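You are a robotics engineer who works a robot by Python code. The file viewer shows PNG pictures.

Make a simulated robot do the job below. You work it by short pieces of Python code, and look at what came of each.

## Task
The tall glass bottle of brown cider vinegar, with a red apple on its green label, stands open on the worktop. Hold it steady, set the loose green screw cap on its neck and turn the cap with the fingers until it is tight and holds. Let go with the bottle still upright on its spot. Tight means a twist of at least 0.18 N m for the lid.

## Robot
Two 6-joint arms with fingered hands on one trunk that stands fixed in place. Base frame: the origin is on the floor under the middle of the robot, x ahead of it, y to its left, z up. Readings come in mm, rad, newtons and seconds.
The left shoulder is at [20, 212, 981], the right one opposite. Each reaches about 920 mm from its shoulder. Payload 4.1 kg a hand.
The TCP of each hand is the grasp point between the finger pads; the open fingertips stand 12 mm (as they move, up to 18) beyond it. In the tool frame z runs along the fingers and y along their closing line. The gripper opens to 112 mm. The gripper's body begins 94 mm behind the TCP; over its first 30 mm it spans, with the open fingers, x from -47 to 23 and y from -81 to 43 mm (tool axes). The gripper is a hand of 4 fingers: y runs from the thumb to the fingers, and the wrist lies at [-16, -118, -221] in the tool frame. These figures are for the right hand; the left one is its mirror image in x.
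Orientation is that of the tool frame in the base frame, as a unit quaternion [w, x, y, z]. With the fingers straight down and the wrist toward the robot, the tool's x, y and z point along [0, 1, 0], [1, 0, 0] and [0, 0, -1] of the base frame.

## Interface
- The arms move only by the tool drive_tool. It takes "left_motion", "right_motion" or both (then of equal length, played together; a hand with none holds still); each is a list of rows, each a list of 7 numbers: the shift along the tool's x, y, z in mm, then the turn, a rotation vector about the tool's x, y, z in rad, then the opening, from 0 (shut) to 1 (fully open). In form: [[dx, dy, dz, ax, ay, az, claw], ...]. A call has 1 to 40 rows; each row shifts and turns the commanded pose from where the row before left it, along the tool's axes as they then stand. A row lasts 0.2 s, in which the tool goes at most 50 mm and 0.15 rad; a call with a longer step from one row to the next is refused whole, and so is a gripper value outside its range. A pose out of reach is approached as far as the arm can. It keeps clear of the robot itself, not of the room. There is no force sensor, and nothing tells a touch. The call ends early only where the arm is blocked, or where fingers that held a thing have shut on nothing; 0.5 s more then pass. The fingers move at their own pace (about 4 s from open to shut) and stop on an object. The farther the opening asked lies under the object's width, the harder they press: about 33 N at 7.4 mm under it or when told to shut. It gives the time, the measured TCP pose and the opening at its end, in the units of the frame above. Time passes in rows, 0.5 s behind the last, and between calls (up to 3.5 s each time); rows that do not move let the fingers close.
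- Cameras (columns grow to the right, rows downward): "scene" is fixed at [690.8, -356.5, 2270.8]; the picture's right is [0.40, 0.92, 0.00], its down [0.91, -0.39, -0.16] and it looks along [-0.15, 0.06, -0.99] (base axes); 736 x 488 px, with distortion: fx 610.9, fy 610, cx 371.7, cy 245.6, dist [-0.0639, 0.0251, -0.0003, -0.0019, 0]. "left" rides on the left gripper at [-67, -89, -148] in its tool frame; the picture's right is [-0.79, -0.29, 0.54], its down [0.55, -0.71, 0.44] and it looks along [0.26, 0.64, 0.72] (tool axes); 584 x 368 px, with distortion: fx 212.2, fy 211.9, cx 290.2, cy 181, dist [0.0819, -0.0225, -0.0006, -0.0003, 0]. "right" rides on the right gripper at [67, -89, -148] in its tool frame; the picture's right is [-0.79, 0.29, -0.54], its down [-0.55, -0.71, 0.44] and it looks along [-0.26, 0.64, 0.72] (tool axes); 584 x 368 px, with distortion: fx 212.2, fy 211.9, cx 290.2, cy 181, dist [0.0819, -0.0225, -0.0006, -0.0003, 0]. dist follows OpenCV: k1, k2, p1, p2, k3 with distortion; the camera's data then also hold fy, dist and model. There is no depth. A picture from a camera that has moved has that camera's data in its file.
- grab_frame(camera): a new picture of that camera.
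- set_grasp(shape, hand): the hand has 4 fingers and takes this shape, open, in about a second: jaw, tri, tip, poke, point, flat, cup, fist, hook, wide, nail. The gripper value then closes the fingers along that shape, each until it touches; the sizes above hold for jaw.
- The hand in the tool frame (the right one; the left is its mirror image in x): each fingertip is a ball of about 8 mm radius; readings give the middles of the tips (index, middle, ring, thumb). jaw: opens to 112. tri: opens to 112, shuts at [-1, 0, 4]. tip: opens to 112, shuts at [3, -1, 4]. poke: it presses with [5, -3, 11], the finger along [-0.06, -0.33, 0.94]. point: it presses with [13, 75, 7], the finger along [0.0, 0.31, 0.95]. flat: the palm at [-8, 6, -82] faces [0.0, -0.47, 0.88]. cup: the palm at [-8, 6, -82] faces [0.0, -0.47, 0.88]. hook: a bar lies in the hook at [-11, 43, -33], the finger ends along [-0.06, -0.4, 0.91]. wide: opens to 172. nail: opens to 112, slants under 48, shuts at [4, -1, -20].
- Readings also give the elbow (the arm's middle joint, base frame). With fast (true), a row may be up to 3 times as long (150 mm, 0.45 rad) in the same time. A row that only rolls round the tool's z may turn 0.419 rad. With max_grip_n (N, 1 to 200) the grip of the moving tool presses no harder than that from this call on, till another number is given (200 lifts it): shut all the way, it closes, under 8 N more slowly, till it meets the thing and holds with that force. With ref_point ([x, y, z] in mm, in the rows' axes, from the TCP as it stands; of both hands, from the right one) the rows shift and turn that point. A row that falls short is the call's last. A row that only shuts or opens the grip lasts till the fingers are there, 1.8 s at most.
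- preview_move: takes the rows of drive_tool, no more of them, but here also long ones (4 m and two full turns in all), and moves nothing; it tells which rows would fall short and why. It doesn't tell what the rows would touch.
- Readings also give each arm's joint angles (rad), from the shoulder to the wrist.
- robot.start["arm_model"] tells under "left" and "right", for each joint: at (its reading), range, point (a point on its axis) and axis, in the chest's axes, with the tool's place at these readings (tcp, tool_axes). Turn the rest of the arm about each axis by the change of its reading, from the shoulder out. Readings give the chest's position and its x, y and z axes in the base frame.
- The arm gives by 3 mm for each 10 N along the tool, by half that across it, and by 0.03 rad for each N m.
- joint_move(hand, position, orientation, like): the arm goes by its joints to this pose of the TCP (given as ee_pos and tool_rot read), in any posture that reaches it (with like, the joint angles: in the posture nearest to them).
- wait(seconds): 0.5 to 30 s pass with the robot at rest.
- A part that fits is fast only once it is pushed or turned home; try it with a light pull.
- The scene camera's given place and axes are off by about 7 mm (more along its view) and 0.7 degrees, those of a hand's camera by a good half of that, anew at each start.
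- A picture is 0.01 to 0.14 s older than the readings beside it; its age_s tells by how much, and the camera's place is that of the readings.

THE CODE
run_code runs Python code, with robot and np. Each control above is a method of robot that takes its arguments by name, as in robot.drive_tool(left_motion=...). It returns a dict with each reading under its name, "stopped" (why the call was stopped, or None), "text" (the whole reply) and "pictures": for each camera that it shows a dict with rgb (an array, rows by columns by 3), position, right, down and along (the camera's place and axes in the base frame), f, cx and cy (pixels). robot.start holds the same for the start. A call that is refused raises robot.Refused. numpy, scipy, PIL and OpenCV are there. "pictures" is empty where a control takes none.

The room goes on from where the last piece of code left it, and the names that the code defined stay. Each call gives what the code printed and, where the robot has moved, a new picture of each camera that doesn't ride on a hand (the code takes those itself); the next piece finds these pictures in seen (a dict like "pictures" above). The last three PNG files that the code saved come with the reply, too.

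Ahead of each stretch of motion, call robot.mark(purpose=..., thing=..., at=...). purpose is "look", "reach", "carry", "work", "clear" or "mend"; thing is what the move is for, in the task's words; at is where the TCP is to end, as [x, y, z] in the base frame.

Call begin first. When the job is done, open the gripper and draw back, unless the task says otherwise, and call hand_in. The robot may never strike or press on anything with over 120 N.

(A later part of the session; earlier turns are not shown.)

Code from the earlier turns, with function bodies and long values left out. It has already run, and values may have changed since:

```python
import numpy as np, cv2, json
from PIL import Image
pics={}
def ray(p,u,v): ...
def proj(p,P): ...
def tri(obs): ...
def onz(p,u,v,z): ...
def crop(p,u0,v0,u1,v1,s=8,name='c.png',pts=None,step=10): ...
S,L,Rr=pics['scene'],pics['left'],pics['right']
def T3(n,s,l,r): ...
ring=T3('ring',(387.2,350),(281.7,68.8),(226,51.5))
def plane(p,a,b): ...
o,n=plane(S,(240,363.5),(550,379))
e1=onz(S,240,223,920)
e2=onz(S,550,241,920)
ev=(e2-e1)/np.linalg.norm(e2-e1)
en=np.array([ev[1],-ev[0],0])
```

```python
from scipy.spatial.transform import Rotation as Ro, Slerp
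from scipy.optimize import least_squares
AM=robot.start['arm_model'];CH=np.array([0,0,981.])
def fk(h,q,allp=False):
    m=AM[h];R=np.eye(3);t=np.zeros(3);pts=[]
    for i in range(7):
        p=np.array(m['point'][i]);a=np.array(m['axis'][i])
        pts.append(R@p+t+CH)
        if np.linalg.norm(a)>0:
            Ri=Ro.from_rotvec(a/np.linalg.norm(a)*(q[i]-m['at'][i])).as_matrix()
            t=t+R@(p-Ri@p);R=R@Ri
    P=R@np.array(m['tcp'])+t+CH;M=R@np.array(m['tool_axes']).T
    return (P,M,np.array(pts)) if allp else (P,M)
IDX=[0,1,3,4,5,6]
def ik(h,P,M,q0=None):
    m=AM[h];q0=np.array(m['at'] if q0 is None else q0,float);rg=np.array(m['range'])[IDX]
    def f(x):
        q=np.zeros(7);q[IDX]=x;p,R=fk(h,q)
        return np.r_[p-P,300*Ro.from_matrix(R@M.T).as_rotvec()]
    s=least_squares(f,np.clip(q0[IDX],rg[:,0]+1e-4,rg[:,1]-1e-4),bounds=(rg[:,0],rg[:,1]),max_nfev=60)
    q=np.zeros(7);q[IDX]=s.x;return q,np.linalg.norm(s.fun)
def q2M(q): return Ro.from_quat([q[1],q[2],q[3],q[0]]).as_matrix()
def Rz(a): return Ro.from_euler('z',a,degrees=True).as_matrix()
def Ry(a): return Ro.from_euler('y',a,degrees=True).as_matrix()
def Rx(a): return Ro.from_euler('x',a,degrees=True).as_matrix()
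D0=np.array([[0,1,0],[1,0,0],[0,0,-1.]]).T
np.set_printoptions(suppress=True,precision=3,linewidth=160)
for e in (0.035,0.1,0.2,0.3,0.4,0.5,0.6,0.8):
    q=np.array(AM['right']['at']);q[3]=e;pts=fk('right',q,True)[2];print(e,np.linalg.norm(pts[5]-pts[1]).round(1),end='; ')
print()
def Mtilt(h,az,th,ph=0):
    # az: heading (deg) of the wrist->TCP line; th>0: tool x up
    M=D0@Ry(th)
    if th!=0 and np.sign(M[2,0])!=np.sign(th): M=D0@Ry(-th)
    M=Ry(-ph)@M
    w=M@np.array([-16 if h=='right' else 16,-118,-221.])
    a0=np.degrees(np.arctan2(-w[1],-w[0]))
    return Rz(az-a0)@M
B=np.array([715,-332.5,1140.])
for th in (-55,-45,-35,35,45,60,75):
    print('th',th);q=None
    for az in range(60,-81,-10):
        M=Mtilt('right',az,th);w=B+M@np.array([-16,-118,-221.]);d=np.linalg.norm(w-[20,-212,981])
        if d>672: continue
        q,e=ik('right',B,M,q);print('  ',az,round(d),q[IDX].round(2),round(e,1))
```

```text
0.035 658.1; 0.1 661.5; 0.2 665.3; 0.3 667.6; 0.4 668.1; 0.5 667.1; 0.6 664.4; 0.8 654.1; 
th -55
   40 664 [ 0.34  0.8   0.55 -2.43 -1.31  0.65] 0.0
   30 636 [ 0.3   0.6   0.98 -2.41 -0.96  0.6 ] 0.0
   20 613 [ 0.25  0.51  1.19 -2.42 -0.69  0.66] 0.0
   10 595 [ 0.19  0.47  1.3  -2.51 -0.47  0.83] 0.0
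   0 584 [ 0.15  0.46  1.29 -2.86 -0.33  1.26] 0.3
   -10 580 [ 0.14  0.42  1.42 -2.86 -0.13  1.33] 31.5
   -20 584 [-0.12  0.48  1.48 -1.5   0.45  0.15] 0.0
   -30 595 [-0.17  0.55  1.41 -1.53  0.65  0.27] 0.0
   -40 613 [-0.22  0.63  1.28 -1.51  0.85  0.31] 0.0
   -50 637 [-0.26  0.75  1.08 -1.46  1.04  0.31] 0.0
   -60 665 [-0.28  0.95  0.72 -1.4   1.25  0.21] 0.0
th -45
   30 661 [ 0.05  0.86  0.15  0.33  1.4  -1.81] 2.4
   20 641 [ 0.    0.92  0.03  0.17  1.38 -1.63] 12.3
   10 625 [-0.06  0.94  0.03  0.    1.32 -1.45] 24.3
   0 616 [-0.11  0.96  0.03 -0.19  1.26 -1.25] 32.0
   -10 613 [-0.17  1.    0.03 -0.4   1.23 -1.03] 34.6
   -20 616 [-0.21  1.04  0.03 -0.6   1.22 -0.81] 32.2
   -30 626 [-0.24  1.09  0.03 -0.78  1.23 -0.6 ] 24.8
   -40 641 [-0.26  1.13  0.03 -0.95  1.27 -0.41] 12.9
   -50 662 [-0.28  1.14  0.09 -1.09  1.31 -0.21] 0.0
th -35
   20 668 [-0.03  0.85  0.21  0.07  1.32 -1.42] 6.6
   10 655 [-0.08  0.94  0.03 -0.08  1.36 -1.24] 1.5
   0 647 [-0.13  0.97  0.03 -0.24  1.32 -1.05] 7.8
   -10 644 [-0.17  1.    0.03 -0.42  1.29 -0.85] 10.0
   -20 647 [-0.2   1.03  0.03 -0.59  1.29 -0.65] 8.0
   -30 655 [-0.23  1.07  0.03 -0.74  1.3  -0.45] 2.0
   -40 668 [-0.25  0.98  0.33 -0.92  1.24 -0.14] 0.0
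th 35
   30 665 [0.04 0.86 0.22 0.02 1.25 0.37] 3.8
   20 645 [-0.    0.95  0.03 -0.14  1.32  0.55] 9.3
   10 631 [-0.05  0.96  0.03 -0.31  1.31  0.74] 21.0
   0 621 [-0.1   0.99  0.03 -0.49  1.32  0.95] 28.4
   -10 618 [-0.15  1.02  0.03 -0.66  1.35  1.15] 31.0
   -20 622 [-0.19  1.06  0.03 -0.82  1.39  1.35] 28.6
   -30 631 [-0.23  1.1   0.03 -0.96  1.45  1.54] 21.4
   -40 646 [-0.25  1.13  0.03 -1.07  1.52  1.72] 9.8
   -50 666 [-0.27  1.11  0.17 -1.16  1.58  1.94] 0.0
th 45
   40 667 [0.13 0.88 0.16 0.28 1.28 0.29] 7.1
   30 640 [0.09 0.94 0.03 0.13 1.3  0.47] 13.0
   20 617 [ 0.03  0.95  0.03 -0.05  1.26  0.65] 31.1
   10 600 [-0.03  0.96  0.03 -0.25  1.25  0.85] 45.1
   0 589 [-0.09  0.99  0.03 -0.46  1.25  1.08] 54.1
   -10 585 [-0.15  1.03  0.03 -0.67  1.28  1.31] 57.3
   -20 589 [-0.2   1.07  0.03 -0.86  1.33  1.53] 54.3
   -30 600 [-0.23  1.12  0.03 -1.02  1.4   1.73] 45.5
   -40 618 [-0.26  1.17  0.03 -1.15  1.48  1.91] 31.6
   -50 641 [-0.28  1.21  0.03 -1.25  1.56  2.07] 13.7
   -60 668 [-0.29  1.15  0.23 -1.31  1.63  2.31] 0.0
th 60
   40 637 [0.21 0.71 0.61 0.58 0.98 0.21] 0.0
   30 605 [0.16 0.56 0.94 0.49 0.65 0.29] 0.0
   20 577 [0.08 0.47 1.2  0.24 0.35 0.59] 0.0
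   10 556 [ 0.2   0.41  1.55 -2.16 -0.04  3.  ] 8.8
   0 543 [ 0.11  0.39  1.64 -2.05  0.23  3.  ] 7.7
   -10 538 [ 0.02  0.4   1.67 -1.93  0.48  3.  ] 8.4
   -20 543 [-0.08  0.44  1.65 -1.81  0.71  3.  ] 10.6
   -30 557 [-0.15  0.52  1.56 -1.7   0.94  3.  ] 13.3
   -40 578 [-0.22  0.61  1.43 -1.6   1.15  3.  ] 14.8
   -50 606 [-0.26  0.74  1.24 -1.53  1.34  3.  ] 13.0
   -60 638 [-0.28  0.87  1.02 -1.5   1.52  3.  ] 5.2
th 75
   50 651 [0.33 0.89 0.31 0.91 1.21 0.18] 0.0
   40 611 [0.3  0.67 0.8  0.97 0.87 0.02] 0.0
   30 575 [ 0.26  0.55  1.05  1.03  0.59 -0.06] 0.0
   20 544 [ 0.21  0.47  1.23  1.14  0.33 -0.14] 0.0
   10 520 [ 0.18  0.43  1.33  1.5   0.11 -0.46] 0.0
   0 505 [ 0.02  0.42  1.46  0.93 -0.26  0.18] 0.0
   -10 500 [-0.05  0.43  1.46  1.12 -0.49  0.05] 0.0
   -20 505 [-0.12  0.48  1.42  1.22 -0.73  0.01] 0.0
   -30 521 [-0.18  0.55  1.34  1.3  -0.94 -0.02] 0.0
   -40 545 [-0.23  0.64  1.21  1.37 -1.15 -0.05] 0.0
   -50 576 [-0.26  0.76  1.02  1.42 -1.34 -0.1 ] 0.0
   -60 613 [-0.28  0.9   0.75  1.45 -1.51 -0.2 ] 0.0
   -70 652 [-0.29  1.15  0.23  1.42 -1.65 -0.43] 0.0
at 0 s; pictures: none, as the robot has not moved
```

```python
def ik(h,P,M,q0=None):
    m=AM[h];q0=np.array(m['at'] if q0 is None else q0,float);rg=np.array(m['range'])[IDX].copy();rg[2,0]=0.38
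    q0[3]=max(q0[3],0.6)
    def f(x):
        q=np.zeros(7);q[IDX]=x;p,R=fk(h,q)
        return np.r_[p-P,300*Ro.from_matrix(R@M.T).as_rotvec()]
    s=least_squares(f,np.clip(q0[IDX],rg[:,0]+1e-4,rg[:,1]-1e-4),bounds=(rg[:,0],rg[:,1]),max_nfev=60)
    q=np.zeros(7);q[IDX]=s.x;return q,np.linalg.norm(s.fun)
for th in (-60,-50,-40,30,35,40,45):
    print('th',th);q=np.array([-.25,.9,.8,-1.2,1.2,0.1 if th<0 else 2.0]);q=np.insert(q,2,0)
    for az in range(-70,61,10):
        M=Mtilt('right',az,th);w=B+M@np.array([-16,-118,-221.]);d=np.linalg.norm(w-[20,-212,981])
        if d>668: continue
        q,e=ik('right',B,M,q);print('  ',az,round(d),q[IDX].round(2),round(e,1),'elbow',fk('right',q,True)[2][3].round(),'wr',w.round())
print('LEFT')
for th in (-90,-75):
  q=np.array([-1,-1,0,.8,0,0.5,0])
  for az in range(-70,1,5):
    P=np.array([715,-332.5,1000.]);M=Mtilt('left',az,th);w=P+M@np.array([16,-118,-221.]);d=np.linalg.norm(w-[20,212,981])
    if d>668: continue
    q,e=ik('left',P,M,q);print('  ',th,az,round(d),q[IDX].round(2),round(e,1),'elbow',fk('left',q,True)[2][3].round(),'wr',w.round(),M[:,2].round(2))
```

```text
0.48  1.33 -2.21 -0.61  0.39] 0.0 elbow [ 217. -367. 1259.] wr [ 510. -407. 1264.]
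   30 624 [ 0.31  0.56  1.13 -2.27 -0.89  0.39] 0.0 elbow [ 239. -378. 1235.] wr [ 526. -442. 1264.]
   40 653 [ 0.35  0.71  0.8  -2.32 -1.2   0.43] 0.0 elbow [ 274. -388. 1191.] wr [ 548. -473. 1264.]
th -50
   -50 649 [-0.26  0.79  0.95 -1.33  1.08  0.24] 0.0 elbow [ 301. -222. 1228.] wr [ 588. -181. 1294.]
   -40 627 [-0.23  0.67  1.16 -1.35  0.88  0.22] 0.0 elbow [ 271. -249. 1255.] wr [ 563. -205. 1294.]
   -30 610 [-0.19  0.58  1.29 -1.33  0.7   0.13] 0.0 elbow [ 249. -270. 1271.] wr [ 544. -233. 1294.]
   -20 600 [-0.16  0.52  1.36 -1.22  0.52 -0.06] 0.0 elbow [ 233. -286. 1280.] wr [ 529. -265. 1294.]
   -10 596 [-0.13  0.49  1.34 -0.9   0.41 -0.47] 0.0 elbow [ 224. -294. 1284.] wr [ 520. -298. 1294.]
   0 600 [-0.11  0.49  1.19 -0.35  0.47 -1.1 ] 0.0 elbow [ 227. -298. 1281.] wr [ 517. -332. 1294.]
   10 610 [-0.05  0.53  1.01  0.05  0.65 -1.58] 0.0 elbow [ 238. -306. 1270.] wr [ 520. -367. 1294.]
   20 627 [ 0.02  0.59  0.79  0.28  0.89 -1.85] 0.0 elbow [ 257. -315. 1251.] wr [ 529. -400. 1294.]
   30 648 [ 0.08  0.72  0.47  0.41  1.2  -1.99] 0.0 elbow [ 292. -320. 1214.] wr [ 544. -432. 1294.]
th -40
   -40 655 [-0.24  0.77  0.84 -1.07  1.03  0.06] 0.0 elbow [ 297. -230. 1231.] wr [ 581. -220. 1320.]
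   -30 641 [-0.22  0.67  0.99 -1.    0.87 -0.06] 0.0 elbow [ 274. -251. 1252.] wr [ 563. -245. 1320.]
   -20 632 [-0.19  0.61  1.05 -0.85  0.75 -0.28] 0.0 elbow [ 260. -266. 1263.] wr [ 550. -273. 1320.]
   -10 629 [-0.16  0.59  1.02 -0.61  0.7  -0.62] 0.0 elbow [ 254. -276. 1266.] wr [ 542. -302. 1320.]
   0 632 [-0.12  0.6   0.91 -0.31  0.76 -1.  ] 0.0 elbow [ 257. -284. 1261.] wr [ 540. -332. 1320.]
   10 640 [-0.07  0.64  0.74 -0.05  0.91 -1.33] 0.0 elbow [ 271. -290. 1247.] wr [ 542. -363. 1320.]
   20 654 [-0.02  0.75  0.43  0.13  1.17 -1.56] 0.0 elbow [ 300. -293. 1215.] wr [ 550. -392. 1320.]
th 30
   -40 660 [-0.24  0.8   0.78 -1.09  1.33  1.98] 0.0 elbow [ 303. -227. 1225.] wr [ 584. -222. 1323.]
   -30 646 [-0.21  0.69  0.96 -1.05  1.15  1.89] 0.0 elbow [ 279. -251. 1248.] wr [ 567. -247. 1323.]
   -20 637 [-0.18  0.63  1.03 -0.98  1.01  1.73] 0.0 elbow [ 264. -267. 1259.] wr [ 554. -274. 1323.]
   -10 634 [-0.14  0.6   1.04 -0.85  0.9   1.5 ] 0.0 elbow [ 257. -279. 1262.] wr [ 546. -303. 1323.]
   0 637 [-0.1   0.6   0.96 -0.65  0.86  1.19] 0.0 elbow [ 259. -287. 1258.] wr [ 544. -332. 1323.]
   10 646 [-0.06  0.65  0.79 -0.41  0.91  0.85] 0.0 elbow [ 272. -291. 1245.] wr [ 546. -362. 1323.]
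   20 659 [-0.02  0.77  0.45 -0.19  1.12  0.52] 0.0 elbow [ 305. -290. 1210.] wr [ 554. -391. 1323.]
th 35
   -50 666 [-0.27  0.89  0.67 -1.17  1.46  2.2 ] 0.0 elbow [ 320. -206. 1204.] wr [ 597. -192. 1312.]
   -40 646 [-0.24  0.73  0.97 -1.17  1.26  2.2 ] 0.0 elbow [ 286. -238. 1242.] wr [ 575. -215. 1312.]
   -30 631 [-0.21  0.63  1.12 -1.15  1.08  2.11] 0.0 elbow [ 264. -260. 1260.] wr [ 557. -241. 1312.]
   -20 622 [-0.17  0.57  1.19 -1.09  0.92  1.95] 0.0 elbow [ 249. -276. 1270.] wr [ 543. -270. 1312.]
   -10 618 [-0.13  0.54  1.19 -0.96  0.79  1.72] 0.0 elbow [ 241. -288. 1273.] wr [ 535. -301. 1312.]
   0 621 [-0.09  0.54  1.13 -0.74  0.72  1.38] 0.0 elbow [ 241. -296. 1270.] wr [ 532. -332. 1312.]
   10 631 [-0.05  0.58  0.97 -0.44  0.76  0.98] 0.0 elbow [ 253. -301. 1260.] wr [ 535. -364. 1312.]
   20 645 [-0.01  0.66  0.72 -0.17  0.92  0.62] 0.0 elbow [ 276. -304. 1237.] wr [ 543. -395. 1312.]
   30 665 [0.04 0.79 0.38 0.02 1.16 0.37] 5.4 elbow [ 309. -305. 1199.] wr [ 557. -424. 1312.]
th 40
   -50 653 [-0.27  0.81  0.89 -1.24  1.4   2.43] 0.0 elbow [ 304. -218. 1225.] wr [ 590. -184. 1299.]
   -40 632 [-0.24  0.68  1.12 -1.26  1.21  2.4 ] 0.0 elbow [ 274. -245. 1253.] wr [ 566. -208. 1299.]
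   -30 616 [-0.2   0.59  1.25 -1.26  1.02  2.32] 0.0 elbow [ 252. -267. 1269.] wr [ 547. -235. 1299.]
   -20 606 [-0.15  0.53  1.32 -1.22  0.84  2.18] 0.0 elbow [ 236. -284. 1278.] wr [ 532. -266. 1299.]
   -10 602 [-0.11  0.49  1.34 -1.1   0.69  1.95] 0.0 elbow [ 227. -297. 1281.] wr [ 524. -299. 1299.]
   0 605 [-0.07  0.49  1.27 -0.85  0.59  1.59] 0.0 elbow [ 226. -305. 1279.] wr [ 521. -332. 1299.]
   10 615 [-0.04  0.52  1.11 -0.48  0.62  1.11] 0.0 elbow [ 237. -309. 1270.] wr [ 524. -366. 1299.]
   20 631 [ 0.01  0.59  0.87 -0.14  0.77  0.69] 0.0 elbow [ 258. -313. 1251.] wr [ 532. -399. 1299.]
   30 653 [0.06 0.73 0.5  0.08 1.05 0.41] 0.0 elbow [ 296. -315. 1212.] wr [ 547. -430. 1299.]
th 45
   -50 641 [-0.27  0.76  1.04 -1.32  1.36  2.62] 0.0 elbow [ 294. -225. 1236.] wr [ 583. -175. 1285.]
   -40 618 [-0.23  0.64  1.24 -1.36  1.17  2.59] 0.0 elbow [ 265. -251. 1261.] wr [ 558. -201. 1285.]
   -30 600 [-0.19  0.55  1.37 -1.38  0.98  2.52] 0.0 elbow [ 243. -274. 1275.] wr [ 537. -230. 1285.]
   -20 589 [-0.14  0.49  1.44 -1.37  0.78  2.41] 0.0 elbow [ 226. -292. 1283.] wr [ 522. -262. 1285.]
   -10 585 [-0.08  0.45  1.46 -1.29  0.6   2.21] 0.0 elbow [ 215. -306. 1286.] wr [ 513. -297. 1285.]
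   0 589 [-0.05  0.45  1.41 -1.03  0.47  1.85] 0.0 elbow [ 213. -313. 1285.] wr [ 510. -332. 1285.]
   10 600 [-0.02  0.48  1.24 -0.54  0.48  1.25] 0.0 elbow [ 224. -315. 1277.] wr [ 513. -368. 1285.]
   20 617 [ 0.03  0.55  0.99 -0.1   0.64  0.72] 0.0 elbow [ 244. -320. 1260.] wr [ 522. -403. 1285.]
   30 640 [0.08 0.66 0.68 0.15 0.91 0.42] 0.0 elbow [ 276. -325. 1229.] wr [ 537. -435. 1285.]
   40 667 [0.13 0.79 0.38 0.29 1.16 0.25] 10.0 elbow [ 307. -329. 1191.] wr [ 558. -464. 1285.]
LEFT
   -90 -60 657 [-0.57  1.49  0.71 -0.7  -0.45  1.91] 0.0 elbow [ 335.   20. 1045.] wr [ 590. -116.  984.] [ 0.03 -1.   -0.  ]
   -90 -55 647 [-0.62  1.45  0.76 -0.38 -0.42  1.63] 0.0 elbow [ 325.   11. 1062.] wr [ 571. -127.  984.] [ 0.12 -0.99 -0.  ]
   -90 -50 640 [-0.66  1.44  0.76 -0.08 -0.4   1.37] 0.0 elbow [ 316.    2. 1071.] wr [ 554. -141.  984.] [ 0.21 -0.98 -0.  ]
   -90 -45 635 [-0.69  1.43  0.73  0.22 -0.4   1.1 ] 0.0 elbow [ 309.   -6. 1076.] wr [ 538. -155.  984.] [ 0.29 -0.96 -0.  ]
   -90 -40 633 [-0.71  1.44  0.68  0.49 -0.42  0.84] 0.0 elbow [ 303.  -13. 1077.] wr [ 523. -171.  984.] [ 0.37 -0.93 -0.  ]
   -90 -35 633 [-0.73  1.45  0.63  0.72 -0.46  0.63] 0.0 elbow [ 298.  -20. 1074.] wr [ 510. -189.  984.] [ 0.45 -0.89 -0.  ]
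   -90 -30 636 [-0.75  1.48  0.56  0.91 -0.52  0.46] 0.0 elbow [ 293.  -29. 1067.] wr [ 498. -207.  984.] [ 0.53 -0.85 -0.  ]
   -90 -25 641 [-0.77  1.52  0.47  1.07 -0.58  0.3 ] 0.0 elbow [ 288.  -39. 1054.] wr [ 488. -227.  984.] [ 0.6 -0.8 -0. ]
   -90 -20 649 [-0.79  1.56  0.38  1.18 -0.66  0.18] 3.0 elbow [ 282.  -48. 1041.] wr [ 480. -247.  984.] [ 0.67 -0.74 -0.  ]
   -90 -15 660 [-0.81  1.57  0.38  1.21 -0.76  0.16] 12.6 elbow [ 276.  -54. 1042.] wr [ 473. -268.  984.] [ 0.73 -0.68 -0.  ]
   -75 -60 663 [-0.56  1.42  0.73 -1.13 -0.23  2.17] 0.0 elbow [ 335.   31. 1069.] wr [ 591. -118. 1042.] [ 0.03 -0.97 -0.26]
   -75 -55 653 [-0.64  1.39  0.73 -0.54 -0.12  1.64] 0.0 elbow [ 320.   14. 1085.] wr [ 573. -130. 1042.] [ 0.11 -0.96 -0.26]
   -75 -50 646 [-0.66  1.39  0.63  0.21 -0.04  0.93] 11.9 elbow [ 314.    8. 1090.] wr [ 556. -143. 1042.] [ 0.19 -0.95 -0.26]
   -75 -45 641 [-0.53  1.39  0.58  2.64 -0.   -1.53] 0.0 elbow [ 342.   47. 1076.] wr [ 540. -157. 1042.] [ 0.27 -0.93 -0.26]
   -75 -40 638 [-0.61  1.39  0.5   1.95 -0.17 -0.8 ] 0.0 elbow [ 325.   22. 1085.] wr [ 525. -173. 1042.] [ 0.35 -0.9  -0.26]
   -75 -35 639 [-0.66  1.4   0.48  1.75 -0.3  -0.57] 0.0 elbow [ 314.    6. 1086.] wr [ 512. -191. 1042.] [ 0.43 -0.86 -0.26]
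   -75 -30 642 [-0.7   1.42  0.44  1.69 -0.41 -0.5 ] 0.0 elbow [ 305.   -8. 1081.] wr [ 501. -209. 1042.] [ 0.51 -0.82 -0.26]
   -75 -25 647 [-0.73  1.46  0.38  1.68 -0.53 -0.47] 1.6 elbow [ 298.  -21. 1072.] wr [ 491. -228. 1042.] [ 0.57 -0.78 -0.26]
   -75 -20 655 [-0.77  1.47  0.38  1.63 -0.63 -0.39] 8.9 elbow [ 290.  -31. 1072.] wr [ 482. -248. 1042.] [ 0.64 -0.72 -0.26]
   -75 -15 665 [-0.79  1.48  0.38  1.59 -0.73 -0.34] 17.9 elbow [ 282.  -39. 1071.] wr [ 476. -268. 1042.] [ 0.7  -0.66 -0.26]
at 0 s; pictures: none, as the robot has not moved
```

```python
robot.mark(purpose="reach",thing="green screw cap",at=[502,-353,932])
st=robot.set_grasp(shape='tip',hand='right');print(st['text'])
LOG=[]
def snap(cams=('left','right'),save=True):
    out={}
    for c in cams:
        r=robot.grab_frame(camera=c);out[c]=r['pictures'][c]
        if save: Image.fromarray(out[c]['rgb']).resize((out[c]['rgb'].shape[1]*2,out[c]['rgb'].shape[0]*2),Image.LANCZOS).save(f'{c}.png')
    out['st']=st;out['r']=r;LOG.append(out);return out
s1=snap(('right','scene'));print(s1['r'].keys())
```

```text
time_s: 0.9
left_ee_pos: [318.4, -46.7, 1254.5]
left_tool_rot: [0.001, 0.855, 0.518, 0.001]
left_gripper_width: 111.7
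left_shape: jaw
left_fingertips: [[-11.6, 62.4, 3.3], [11.1, 64.1, 4.4], [33.9, 63.6, 0.3], [-0.1, -63.8, 2.1]]
left_joint angles: [-1.182, 0.206, 0.0, 1.452, -0.543, 1.304, 0.696]
left_elbow: [63.4, 237.6, 1351.1]
right_ee_pos: [306.5, -348.5, 1262.1]
right_tool_rot: [0.0, 0.855, 0.518, 0.0]
right_gripper_width: 112.1
right_shape: tip
right_fingertips: [[11.8, 63.5, 4.1], [-10.2, -14.5, -32.8], [-27.2, -17.6, -36.2], [0.0, -64.0, 2.1]]
right_joint angles: [-0.656, -0.288, 0.0, 1.658, -0.848, 1.609, 0.922]
right_elbow: [-36.5, -379.6, 1311.8]
chest position: [-0.5, -0.0, 980.9]
chest axes: [[1.0, 0.0, 0.0], [0.0, 1.0, 0.0], [0.0, 0.0, 1.0]]
dict_keys(['stopped', 'text', 'taken', 'pictures'])
at 1 s; pictures: scene, right.png, scene.png
```

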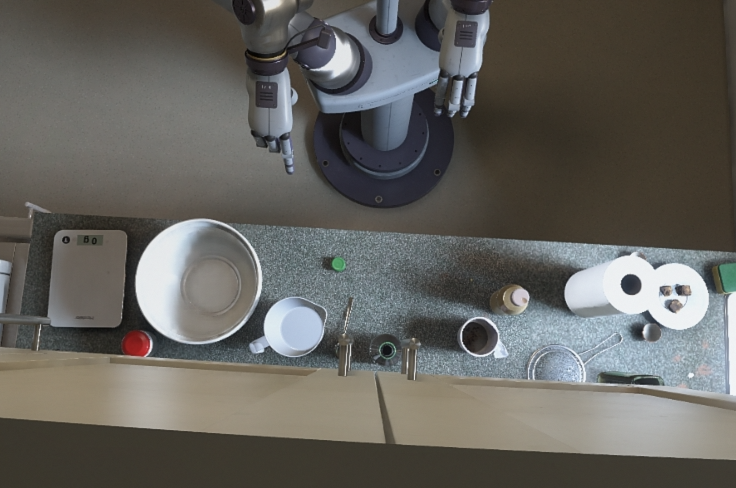

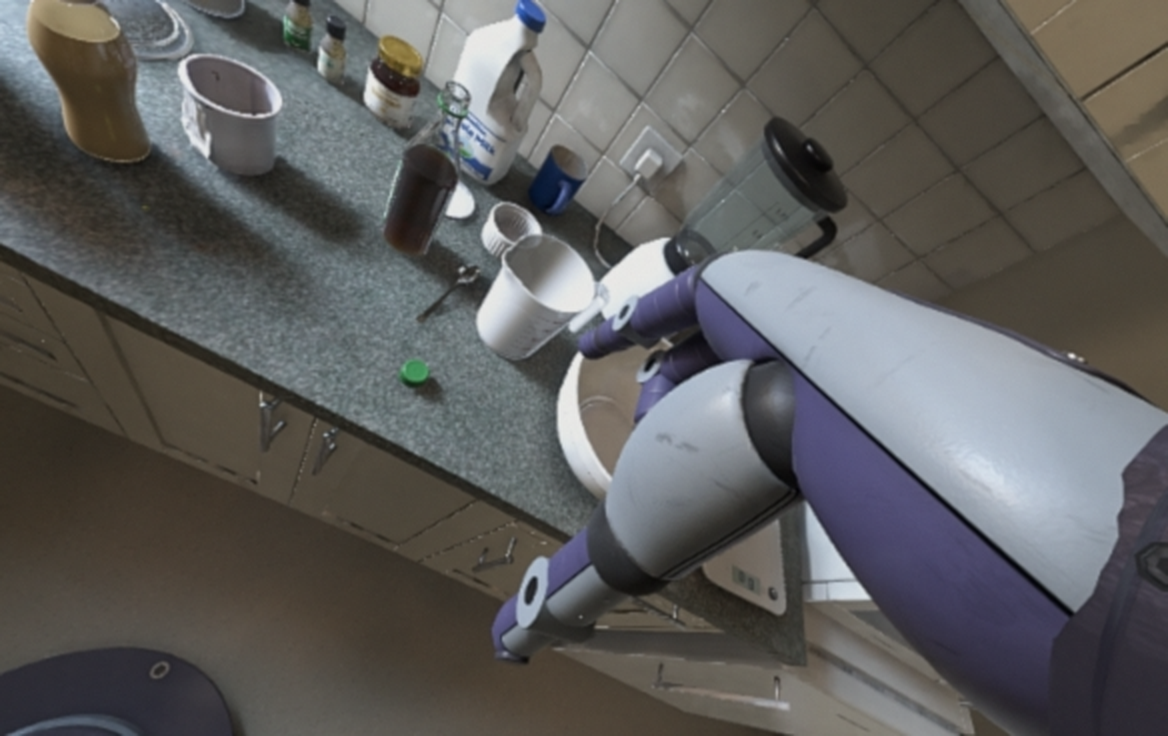

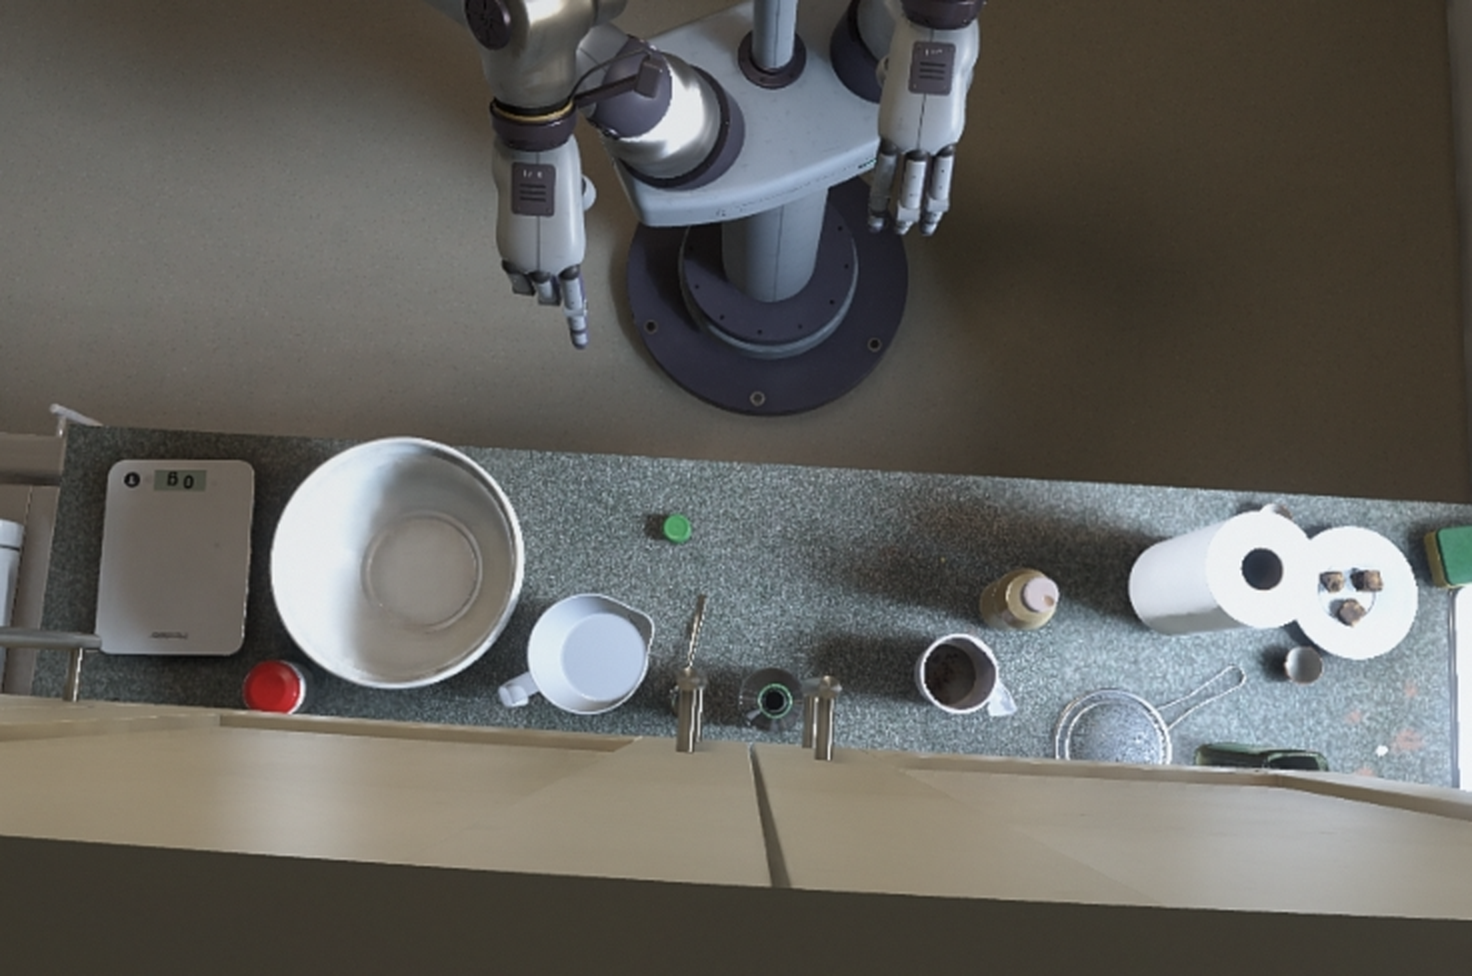

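```python
from scipy.interpolate import CubicSpline
def ortho(M): return Ro.from_matrix(M).as_matrix()
CMD={h:[np.array(AM[h]['tcp'])+CH,ortho(np.array(AM[h]['tool_axes']).T),1.0] for h in('left','right')}
def meas(h,s=None):
    s=st if s is None else s
    return np.array(s[h+'_ee_pos']),q2M(s[h+'_tool_rot'])
def ease(t): return t*t*(3-2*t)
def bez(ps,t):
    ps=[np.array(p,float) for p in ps]
    while len(ps)>1: ps=[a*(1-t)+b*t for a,b in zip(ps[:-1],ps[1:])]
    return ps[0]
def path(h,P,M,g,n,via=(),start=None,rs=(0,1)):
    P0,M0,g0=CMD[h] if start is None else start
    rv=Ro.from_matrix(M0.T@M).as_rotvec();out=[]
    for i in range(1,n+1):
        t=ease(i/n);tr=ease(np.clip((i/n-rs[0])/(rs[1]-rs[0]),0,1))
        out.append([bez([P0,*via,P],t),M0@Ro.from_rotvec(rv*tr).as_matrix(),g0+(g-g0)*t])
    return out
def rows(h,poses):
    P0,M0,_=CMD[h];out=[]
    for P,M,g in poses:
        out.append([*map(float,M0.T@(P-P0)),*map(float,Ro.from_matrix(M0.T@M).as_rotvec()),float(g)]);P0,M0=P,M
    return out
def check(h,poses,every=2):
    q=np.array(st[h+'_joint angles'])
    for i,(P,M,g) in enumerate(poses):
        q,e=ik(h,P,M,q)
        if i%every==0 or i==len(poses)-1:
            pts=fk(h,q,True)[2];print(h,i,P.round(),q[IDX].round(2),round(e,1),'el',pts[3].round(),'wr',pts[5].round())
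    r=np.array(rows(h,poses));print('max step',np.linalg.norm(r[:,:3],axis=1).max(),np.linalg.norm(r[:,3:6],axis=1).max())
def report(hs=('left','right')):
    print('t',st['time_s'],'stopped',st['stopped'])
    for h in hs:
        P,M=meas(h);print(h,P,'dP',(P-CMD[h][0]).round(1),'dR(base)',Ro.from_matrix(M@CMD[h][1].T).as_rotvec().round(4),'w',st[h+'_gripper_width'],st[h+'_fingertips'],st[h+'_joint angles'])
def go(left=None,right=None,**kw):
    global st
    a={}
    if left: a['left_motion']=rows('left',left)
    if right: a['right_motion']=rows('right',right)
    st=robot.drive_tool(**a,**kw)
    if left: CMD['left']=list(left[-1])
    if right: CMD['right']=list(right[-1])
    if st['stopped']: print(st['text'])
    report()
def prev(left=None,right=None):
    a={}
    if left: a['left_motion']=rows('left',left)
    if right: a['right_motion']=rows('right',right)
    print(robot.preview_move(**a)['text'])
TI=np.array([7.8,23,4.]);TT=np.array([0,-23,2.8])
def Mpinch(az,th):
    e=(TI-TT)/np.linalg.norm(TI-TT)
    up=np.array([np.sin(np.radians(th)),0,-np.cos(np.radians(th))]);up-=e*(up@e);up/=np.linalg.norm(up)
    f=np.array([16,118,221.]);f-=up*(f@up);f/=np.linalg.norm(f)
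    return Rz(az)@np.array([f,np.cross(up,f),up])
PC=(TI+TT)/2
MR=Mpinch(10,38);PR=np.array([502,-353,931+55.])-MR@PC
pr=path('right',PR,MR,0.55,20,via=[[440,-375,1150]])
check('right',pr)
ML=Mtilt('left',-33,-72);print(ML)
zl=ML[:,2].copy();zl[2]=0;zl/=np.linalg.norm(zl)
PL=np.array([715,-332.5,1005.])-zl*85+[-10,0,45]
pl=path('left',PL,ML,1,20,via=[[520,-160,1170]])
check('left',pl)
prev(pl,pr)
```

```text
right 0 [ 308. -349. 1260.] [-0.65 -0.29  1.66 -0.85  1.6   0.92] 0.0 el [ -37. -378. 1311.] wr [ 195. -309. 1482.]
right 2 [ 322. -352. 1248.] [-0.57 -0.29  1.69 -0.82  1.5   0.93] 0.0 el [ -39. -373. 1313.] wr [ 206. -317. 1469.]
right 4 [ 346. -356. 1226.] [-0.45 -0.28  1.75 -0.78  1.34  0.95] 0.0 el [ -40. -365. 1317.] wr [ 224. -330. 1444.]
right 6 [ 376. -360. 1195.] [-0.3  -0.25  1.82 -0.74  1.14  0.99] 0.0 el [ -36. -355. 1322.] wr [ 246. -344. 1410.]
right 8 [ 406. -363. 1157.] [-0.17 -0.22  1.91 -0.71  0.91  1.05] 0.0 el [ -25. -346. 1327.] wr [ 267. -359. 1367.]
right 10 [ 435. -364. 1116.] [-0.05 -0.17  2.01 -0.71  0.68  1.13] 0.0 el [  -7. -341. 1331.] wr [ 286. -371. 1319.]
right 12 [ 459. -363. 1074.] [ 0.05 -0.11  2.12 -0.78  0.45  1.28] 0.0 el [  15. -340. 1332.] wr [ 301. -380. 1269.]
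right 14 [ 478. -361. 1036.] [ 0.17 -0.05  2.23 -1.07  0.22  1.6 ] 0.0 el [  38. -343. 1331.] wr [ 311. -385. 1223.]
right 16 [ 491. -359. 1006.] [ 0.41  0.02  2.25 -2.19 -0.01  2.63] 6.8 el [  58. -355. 1324.] wr [ 322. -387. 1192.]
right 18 [ 498. -357.  989.] [ 0.43  0.06  2.21 -2.44 -0.02  2.9 ] 18.7 el [  73. -361. 1320.] wr [ 333. -382. 1182.]
right 19 [ 498. -357.  986.] [ 0.43  0.07  2.2  -2.51 -0.02  2.97] 20.2 el [  75. -362. 1319.] wr [ 334. -380. 1180.]
max step 25.152973429602373 0.054512500096589686
[[-0.146  0.881  0.45 ]
 [ 0.272  0.473 -0.838]
 [-0.951  0.    -0.309]]
left 0 [ 321.  -48. 1254.] [-1.17  0.21  1.46 -0.54  1.29  0.7 ] 0.0 el [  63.  237. 1352.] wr [ 223.   23. 1475.]
left 2 [ 342.  -60. 1245.] [-1.13  0.22  1.49 -0.55  1.19  0.76] 0.0 el [  70.  234. 1351.] wr [ 241.   22. 1460.]
left 4 [ 379.  -81. 1228.] [-1.06  0.25  1.55 -0.57  1.01  0.88] 0.0 el [  83.  228. 1349.] wr [ 271.   18. 1432.]
left 6 [ 427. -109. 1204.] [-0.97  0.3   1.63 -0.65  0.77  1.09] 0.0 el [ 102.  217. 1346.] wr [ 307.   10. 1390.]
left 8 [ 479. -140. 1176.] [-0.87  0.38  1.73 -0.89  0.5   1.49] 0.0 el [ 130.  202. 1338.] wr [ 343.   -4. 1338.]
left 10 [ 531. -172. 1146.] [-0.73  0.49  1.81 -1.61  0.29  2.33] 0.0 el [ 174.  189. 1321.] wr [ 377.  -25. 1280.]
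left 12 [ 579. -201. 1115.] [-0.65  0.64  1.71 -2.15  0.3   3.  ] 8.5 el [ 221.  165. 1293.] wr [ 409.  -55. 1230.]
left 14 [ 618. -227. 1087.] [-0.66  0.8   1.52 -1.99  0.35  3.  ] 38.0 el [ 251.  122. 1261.] wr [ 447.  -95. 1208.]
left 16 [ 647. -246. 1064.] [-0.67  0.95  1.33 -1.87  0.38  3.  ] 56.8 el [ 273.   86. 1226.] wr [ 476. -127. 1186.]
left 18 [ 663. -256. 1052.] [-0.68  1.04  1.2  -1.8   0.4   3.  ] 65.3 el [ 284.   64. 1200.] wr [ 493. -146. 1171.]
left 19 [ 665. -258. 1050.] [-0.68  1.06  1.18 -1.79  0.4   3.  ] 66.3 el [ 286.   61. 1196.] wr [ 495. -149. 1168.]
max step 34.234035602613304 0.11576432866535741
left hand would fall short: row 13, 14, 15, 16, 17, 18, 19 (row 13: joint 6 at its end (1 is at the shoulder); short by 9.0 mm and 0.035 rad; another posture of the arm reaches the last pose)
right hand would fall short: row 17, 18, 19 (row 17: the arm can't take that pose from this posture; short by 11.0 mm and 0.017 rad; no clear posture reaches the last pose from here; it does with the tool turned by [0.157, 0.14, 0.157] rad about the base axes)
left fingertips at the last pose, as now bent (base frame): [[724.0, -234.0, 1060.0], [721.0, -228.0, 1038.0], [716.0, -218.0, 1017.0], [609.0, -290.0, 1049.0]]
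right fingertips at the last pose, as now bent (base frame): [[552.0, -392.0, 985.0], [469.0, -368.0, 1007.0], [455.0, -375.0, 1001.0], [454.0, -311.0, 990.0]]
at 1 s; pictures: scene
```

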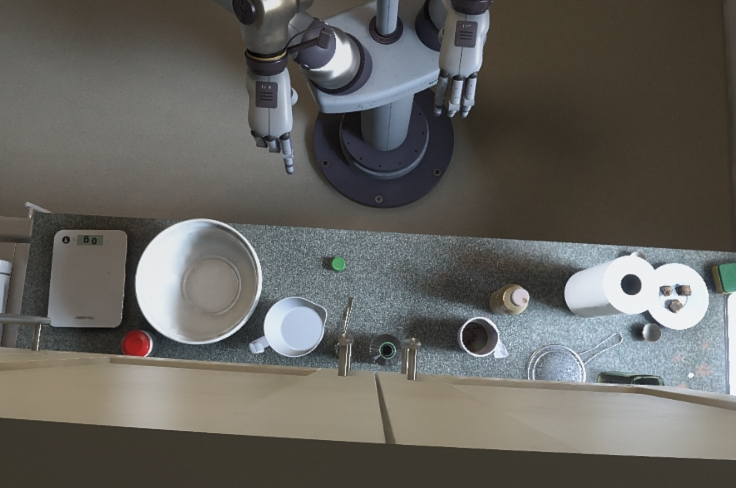

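```python
def allik(h,P,M):
    sols=[]
    for q5 in(-2.2,-.8,.8,2.2):
        for q6 in(-.6,.6):
            for q7 in(-2,0,2):
                q0=np.array([-.6 if h=='left' else 0,.8 if h=='left' else .2,0,1.3,q5,q6,q7])
                q,e=ik(h,P,M,q0)
                if e<.1 and not any(np.abs(q-s).max()<.02 for s in sols): sols.append(q)
    return sols
for az in(-40,-25,-15,-5,10,25,40,55):
    M=Mpinch(az,38);P=np.array([502,-353,931.])-M@PC
    print('R',az,[s[IDX].round(2).tolist() for s in allik('right',P,M)])
for th in(-90,-82,-72,-60):
  for az in(-45,-33,-25):
    M=Mtilt('left',az,th);z=M[:,2].copy();z[2]=0;z/=np.linalg.norm(z)
    for P in (np.array([715,-332.5,1005.]),np.array([715,-332.5,1005.])-z*70+[0,0,30]):
        print('L',th,az,P.round(),[s[IDX].round(2).tolist() for s in allik('left',P,M)])
```

```text
R -40 [[-0.01, 0.29, 2.45, -1.85, 0.96, -2.83], [-0.05, 0.33, 2.01, 1.62, -0.94, -0.19]]
R -25 [[0.18, 0.21, 2.49, -2.21, 0.75, -2.89], [0.04, 0.25, 2.08, 1.48, -0.69, -0.32]]
R -15 [[0.32, 0.18, 2.46, -2.49, 0.57, -2.89], [0.12, 0.21, 2.09, 1.41, -0.5, -0.44]]
R -5 [[0.45, 0.16, 2.37, -2.86, 0.37, -2.77], [0.22, 0.19, 2.07, 1.39, -0.3, -0.61]]
R 10 []
R 25 [[0.39, 0.2, 2.27, -1.03, -0.22, 1.32], [0.35, 0.24, 1.92, 0.7, 0.24, -0.35]]
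R 40 [[0.59, 0.28, 2.11, -1.91, -0.47, 1.86], [0.41, 0.31, 1.75, 0.69, 0.55, -0.55]]
R 55 [[0.64, 0.38, 1.87, -2.28, -0.73, 2.02], [0.44, 0.41, 1.55, 0.63, 0.83, -0.66]]
L -90 -45 [ 715. -332. 1005.] [[-0.69, 1.43, 0.73, 0.23, -0.39, 1.09], [-0.49, 1.43, 0.71, 2.86, 0.38, -1.61]]
L -90 -45 [ 695. -266. 1035.] [[-0.64, 1.17, 1.21, 0.07, -0.6, 1.23], [-0.43, 1.17, 1.14, 2.83, 0.56, -1.62]]
L -90 -33 [ 715. -332. 1005.] [[-0.58, 1.42, 0.9, -2.84, 0.63, -2.11], [-0.74, 1.46, 0.6, 0.82, -0.47, 0.54]]
L -90 -33 [ 681. -271. 1035.] [[-0.74, 1.18, 1.17, 0.54, -0.7, 0.87]]
L -90 -25 [ 715. -332. 1005.] [[-0.64, 1.46, 0.89, -2.58, 0.76, -2.3], [-0.77, 1.51, 0.47, 1.08, -0.58, 0.28]]
L -90 -25 [ 673. -277. 1035.] [[-0.62, 1.18, 1.39, -2.7, 0.95, -2.14], [-0.8, 1.21, 1.1, 0.78, -0.8, 0.68]]
L -82 -45 [ 715. -332. 1005.] [[-0.67, 1.4, 0.56, 0.91, -0.13, 0.32]]
L -82 -45 [ 695. -266. 1035.] [[-0.66, 1.13, 1.15, 0.23, -0.41, 1.01], [-0.45, 1.13, 1.13, 2.85, 0.39, -1.72]]
L -82 -33 [ 715. -332. 1005.] [[-0.6, 1.37, 0.94, -2.67, 0.53, -2.34], [-0.72, 1.41, 0.54, 1.25, -0.37, 0.02]]
L -82 -33 [ 681. -271. 1035.] [[-0.55, 1.11, 1.36, -2.83, 0.68, -2.18], [-0.74, 1.13, 1.11, 0.77, -0.54, 0.56]]
L -82 -25 [ 715. -332. 1005.] [[-0.66, 1.41, 0.92, -2.41, 0.68, -2.51], [-0.75, 1.47, 0.43, 1.4, -0.53, -0.12]]
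L -82 -25 [ 673. -277. 1035.] [[-0.64, 1.13, 1.4, -2.58, 0.83, -2.31], [-0.79, 1.16, 1.05, 1.0, -0.68, 0.38]]
L -72 -45 [ 715. -332. 1005.] [[-0.53, 1.38, 0.57, 2.82, -0.06, -1.75]]
L -72 -45 [ 695. -265. 1035.] [[-0.53, 1.11, 0.89, 1.94, -0.02, -0.87]]
L -72 -33 [ 715. -332. 1005.] [[-0.63, 1.34, 0.93, -2.34, 0.43, -2.74], [-0.66, 1.41, 0.42, 1.94, -0.36, -0.79]]
L -72 -33 [ 682. -271. 1035.] [[-0.58, 1.07, 1.35, -2.6, 0.53, -2.48], [-0.7, 1.1, 0.97, 1.32, -0.38, -0.12]]
L -72 -25 [ 715. -332. 1005.] [[-0.7, 1.38, 0.9, -2.1, 0.6, -2.88]]
L -72 -25 [ 674. -276. 1035.] [[-0.67, 1.09, 1.38, -2.35, 0.7, -2.6], [-0.76, 1.13, 0.94, 1.39, -0.57, -0.12]]
L -60 -45 [ 715. -332. 1005.] [[-0.68, 1.38, 0.7, -1.13, 0.23, 2.14]]
L -60 -45 [ 698. -265. 1035.] [[-0.52, 1.08, 1.15, -2.37, 0.1, -2.98]]
L -60 -33 [ 715. -332. 1005.] [[-0.72, 1.37, 0.76, -1.55, 0.42, 2.68]]
L -60 -33 [ 684. -270. 1035.] [[-0.64, 1.11, 0.82, 2.07, -0.41, -1.03]]
L -60 -25 [ 715. -332. 1005.] [[-0.77, 1.46, 0.59, -1.43, 0.6, 2.61]]
L -60 -25 [ 675. -275. 1035.] [[-0.72, 1.13, 0.78, 1.91, -0.59, -0.8]]
at 1 s; pictures: none, as the robot has not moved
```

```python
ML=Mtilt('left',-34,-84);print(ML)
zl=ML[:,2].copy();zl[2]=0;zl/=np.linalg.norm(zl)
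GL=np.array([715,-332.5,1015.])
PL=GL-zl*70+[0,0,30]
qe,e=ik('left',PL,ML,[-.74,1.15,0,1.1,.7,-.6,.6]);print(qe,e)
qg,e=ik('left',GL,ML,qe);print(qg,e,fk('left',qg,True)[2].round())
qs=np.array(AM['left']['at'])
pl=[]
for i in range(1,21):
    q=qs+(qe-qs)*ease(i/20);P,M,pts=fk('left',q,True);pl.append([P,ortho(M),1.0])
    if i%2==0: print(i,P.round(),'fing',(P+M@[11,75,0]).round(),'thumb',(P+M@[0,-70,0]).round(),'wr',pts[5].round(),'el',pts[3].round())
MR=Mpinch(35,38);PR=np.array([502,-353,931+55.])-MR@PC
pr=path('right',PR,MR,0.55,20,via=[[440,-375,1150]],rs=(0,.9))
check('right',pr)
prev(pl,pr)
for n_,q in[('bowl rim',(262,281))]:
    for z in(1000,1020,1040,1060):
        c=onz(S,199,281,z);r_=np.linalg.norm(onz(S,262,281,z)-c);print(z,c,r_)
c=onz(S,199,281,1040);t=np.linspace(0,6.28,100)
circ=lambda c,r,n=100:np.array(c)+r*np.c_[np.cos(np.linspace(0,2*np.pi,n,endpoint=False)),np.sin(np.linspace(0,2*np.pi,n,endpoint=False)),np.zeros(n)]
crop(L,300,0,584,160,4,'a.png',pts=np.r_[proj(L,circ(c,128)),proj(L,circ([599,-483,1060],61))]);
```

```text
[[-0.049  0.883  0.466]
 [ 0.092  0.469 -0.879]
 [-0.995  0.    -0.105]]
[-0.735  1.125  0.     1.121  0.699 -0.547  0.641] 5.765201891959121e-13
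[-0.72   1.406  0.     0.553  1.154 -0.359  0.132] 2.6472742624052005e-12 [[  20.  157.  830.]
 [  20.  212.  981.]
 [ 103.  150. 1023.]
 [ 300.  -11. 1089.]
 [ 373.  -71. 1111.]
 [ 507. -192. 1022.]
 [ 570. -221. 1016.]]
2 [ 321.  -66. 1250.] fing [ 392.  -92. 1249.] thumb [ 260.  -32. 1249.] wr [ 230.   14. 1470.] el [  67.  229. 1352.]
4 [ 332. -116. 1235.] fing [ 402. -145. 1235.] thumb [ 272.  -80. 1234.] wr [ 254.   -8. 1449.] el [  81.  206. 1350.]
6 [ 351. -185. 1218.] fing [ 420. -216. 1218.] thumb [ 291. -148. 1214.] wr [ 291.  -39. 1413.] el [ 104.  175. 1344.]
8 [ 383. -256. 1202.] fing [ 453. -285. 1203.] thumb [ 323. -221. 1195.] wr [ 333.  -69. 1363.] el [ 134.  140. 1330.]
10 [ 435. -311. 1186.] fing [ 508. -333. 1188.] thumb [ 371. -285. 1176.] wr [ 376.  -95. 1301.] el [ 169.  106. 1307.]
12 [ 504. -338. 1163.] fing [ 579. -347. 1164.] thumb [ 436. -326. 1153.] wr [ 414. -114. 1232.] el [ 204.   78. 1278.]
14 [ 576. -335. 1131.] fing [ 651. -328. 1128.] thumb [ 506. -338. 1123.] wr [ 442. -124. 1164.] el [ 235.   57. 1245.]
16 [ 635. -310. 1092.] fing [ 707. -288. 1085.] thumb [ 567. -329. 1087.] wr [ 461. -129. 1106.] el [ 260.   44. 1213.]
18 [ 670. -283. 1058.] fing [ 738. -250. 1049.] thumb [ 607. -312. 1057.] wr [ 471. -130. 1067.] el [ 275.   37. 1191.]
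20 [ 682. -271. 1045.] fing [ 748. -234. 1034.] thumb [ 620. -303. 1045.] wr [ 474. -130. 1052.] el [ 281.   34. 1182.]
right 0 [ 308. -349. 1260.] [-0.64 -0.29  1.66 -0.84  1.59  0.92] 0.0 el [ -37. -378. 1311.] wr [ 195. -310. 1482.]
right 2 [ 322. -352. 1248.] [-0.55 -0.29  1.68 -0.79  1.49  0.89] 0.0 el [ -40. -372. 1313.] wr [ 206. -323. 1470.]
right 4 [ 346. -356. 1226.] [-0.4  -0.27  1.71 -0.7   1.31  0.83] 0.0 el [ -40. -362. 1318.] wr [ 225. -344. 1446.]
right 6 [ 376. -360. 1195.] [-0.23 -0.24  1.74 -0.57  1.11  0.75] 0.0 el [ -31. -350. 1325.] wr [ 249. -371. 1412.]
right 8 [ 407. -363. 1157.] [-0.06 -0.18  1.77 -0.39  0.91  0.62] 0.0 el [ -11. -342. 1330.] wr [ 274. -398. 1368.]
right 10 [ 436. -365. 1116.] [ 0.08 -0.1   1.79 -0.18  0.75  0.44] 0.0 el [  18. -340. 1332.] wr [ 297. -423. 1318.]
right 12 [ 460. -364. 1074.] [ 0.19 -0.01  1.79  0.06  0.64  0.22] 0.0 el [  52. -345. 1329.] wr [ 317. -443. 1266.]
right 14 [ 480. -362. 1036.] [ 0.27  0.08  1.77  0.29  0.58 -0.  ] 0.0 el [  85. -355. 1321.] wr [ 334. -456. 1218.]
right 16 [ 493. -360. 1006.] [ 0.32  0.16  1.76  0.45  0.55 -0.17] 0.0 el [ 109. -364. 1311.] wr [ 345. -462. 1182.]
right 18 [ 499. -358.  989.] [ 0.33  0.19  1.77  0.5   0.52 -0.23] 0.0 el [ 122. -368. 1306.] wr [ 352. -462. 1164.]
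right 19 [ 500. -358.  986.] [ 0.33  0.2   1.77  0.51  0.52 -0.24] 0.0 el [ 123. -368. 1305.] wr [ 353. -461. 1162.]
max step 25.23340042801536 0.05512561239529214
every row is in reach
left fingertips at the last pose, as now bent (base frame): [[741.0, -246.0, 1056.0], [740.0, -243.0, 1033.0], [737.0, -238.0, 1011.0], [627.0, -302.0, 1045.0]]
right fingertips at the last pose, as now bent (base frame): [[564.0, -368.0, 985.0], [478.0, -381.0, 1006.0], [469.0, -393.0, 1000.0], [441.0, -335.0, 989.0]]
1000 [ 428.605 -637.16  1000.   ] 132.5176804572748
1020 [ 432.731 -632.743 1020.   ] 130.43210160210836
1040 [ 436.858 -628.326 1040.   ] 128.34652274694204
1060 [ 440.984 -623.909 1060.   ] 126.26094389177557
at 1 s; pictures: scene, a.png
```

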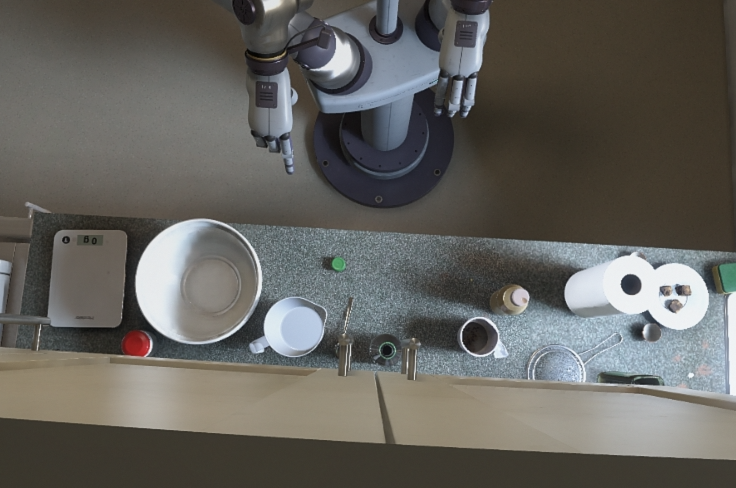

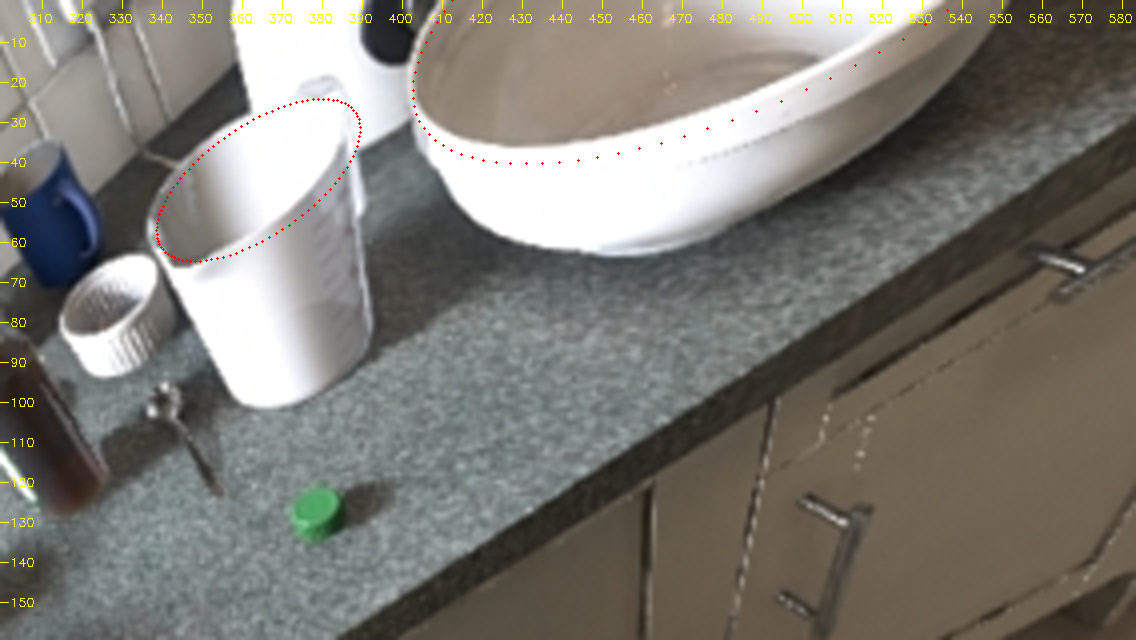

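```python
PL=GL-zl*80+[0,0,40]
qe,e=ik('left',PL,ML,qe);print(qe,e)
t=0.5;qm=qs+(qe-qs)*t;Pm=np.array([545,-165,1150.])
def f(x):
    q=qm.copy();q[[0,1,3]]=x;return fk('left',q)[0]-Pm
qm[[0,1,3]]=least_squares(f,qm[[0,1,3]]).x;print(qm)
Mm=ortho(fk('left',qm)[1])
pl=path('left',Pm,Mm,1,16)
check('left',pl)
for i in range(0,11):
    q=qm+(qe-qm)*i/10;P,M,pts=fk('left',q,True)
    print(i,P.round(),'fing',(P+M@[11,55,4]).round(),'thumb',(P+M@[0,-55,0]).round(),'wr',pts[5].round(),'el',pts[3].round())
pr=path('right',PR,MR,0.5,16,via=[[440,-375,1150]],rs=(0,.9))
prev(pl,pr)
```

```text
[-0.735  1.085  0.     1.17   0.689 -0.554  0.653] 4.413192894140131e-13
[-0.691  0.57   0.     1.4    0.073  0.374  0.674]
left 0 [ 320.  -48. 1254.] [-1.17  0.21  1.45 -0.54  1.29  0.7 ] 0.0 el [  63.  237. 1352.] wr [ 223.   24. 1475.]
left 2 [ 339.  -57. 1245.] [-1.12  0.22  1.47 -0.51  1.2   0.72] 0.0 el [  70.  235. 1351.] wr [ 244.   26. 1463.]
left 4 [ 370.  -74. 1231.] [-1.04  0.25  1.49 -0.46  1.06  0.75] 0.0 el [  84.  231. 1349.] wr [ 278.   31. 1440.]
left 6 [ 410.  -95. 1212.] [-0.94  0.29  1.51 -0.39  0.87  0.79] 0.0 el [ 104.  223. 1345.] wr [ 320.   35. 1408.]
left 8 [ 453. -117. 1193.] [-0.85  0.36  1.51 -0.3   0.69  0.8 ] 0.0 el [ 129.  211. 1339.] wr [ 362.   37. 1370.]
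left 10 [ 492. -137. 1174.] [-0.77  0.44  1.49 -0.18  0.53  0.79] 0.0 el [ 157.  197. 1329.] wr [ 400.   36. 1331.]
left 12 [ 524. -154. 1160.] [-0.72  0.51  1.44 -0.04  0.43  0.73] 0.0 el [ 181.  184. 1317.] wr [ 428.   33. 1298.]
left 14 [ 542. -164. 1151.] [-0.69  0.56  1.41  0.06  0.38  0.68] 0.0 el [ 196.  175. 1309.] wr [ 445.   30. 1278.]
left 15 [ 545. -165. 1150.] [-0.69  0.57  1.4   0.07  0.37  0.67] 0.0 el [ 198.  174. 1308.] wr [ 447.   30. 1276.]
max step 25.856799329612112 0.08630825690249075
0 [ 545. -165. 1150.] fing [ 600. -168. 1141.] thumb [ 491. -158. 1148.] wr [ 447.   30. 1276.] el [ 198.  174. 1308.]
1 [ 559. -188. 1147.] fing [ 614. -190. 1139.] thumb [ 504. -182. 1144.] wr [ 454.   13. 1257.] el [ 209.  160. 1300.]
2 [ 573. -208. 1144.] fing [ 629. -209. 1136.] thumb [ 518. -205. 1140.] wr [ 460.   -3. 1237.] el [ 219.  146. 1291.]
3 [ 587. -225. 1139.] fing [ 643. -224. 1132.] thumb [ 533. -224. 1135.] wr [ 464.  -20. 1217.] el [ 229.  133. 1281.]
4 [ 602. -239. 1133.] fing [ 658. -235. 1125.] thumb [ 547. -242. 1129.] wr [ 468.  -35. 1196.] el [ 238.  119. 1271.]
5 [ 616. -250. 1125.] fing [ 672. -244. 1117.] thumb [ 562. -256. 1121.] wr [ 471.  -51. 1175.] el [ 246.  106. 1260.]
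6 [ 630. -258. 1115.] fing [ 685. -249. 1107.] thumb [ 576. -268. 1112.] wr [ 473.  -66. 1153.] el [ 253.   92. 1248.]
7 [ 644. -263. 1103.] fing [ 698. -251. 1094.] thumb [ 591. -277. 1100.] wr [ 473.  -80. 1131.] el [ 260.   79. 1235.]
8 [ 656. -266. 1089.] fing [ 710. -250. 1080.] thumb [ 604. -283. 1087.] wr [ 473.  -95. 1108.] el [ 267.   67. 1222.]
9 [ 668. -265. 1073.] fing [ 719. -246. 1063.] thumb [ 617. -287. 1072.] wr [ 471. -108. 1085.] el [ 272.   54. 1208.]
10 [ 678. -262. 1055.] fing [ 727. -239. 1044.] thumb [ 629. -288. 1055.] wr [ 469. -121. 1062.] el [ 277.   43. 1194.]
every row is in reach
left fingertips at the last pose, as now bent (base frame): [[606.0, -184.0, 1159.0], [609.0, -170.0, 1141.0], [612.0, -152.0, 1126.0], [481.0, -158.0, 1146.0]]
right fingertips at the last pose, as now bent (base frame): [[564.0, -368.0, 985.0], [478.0, -381.0, 1007.0], [469.0, -393.0, 1001.0], [441.0, -335.0, 990.0]]
at 1 s; pictures: scene
```

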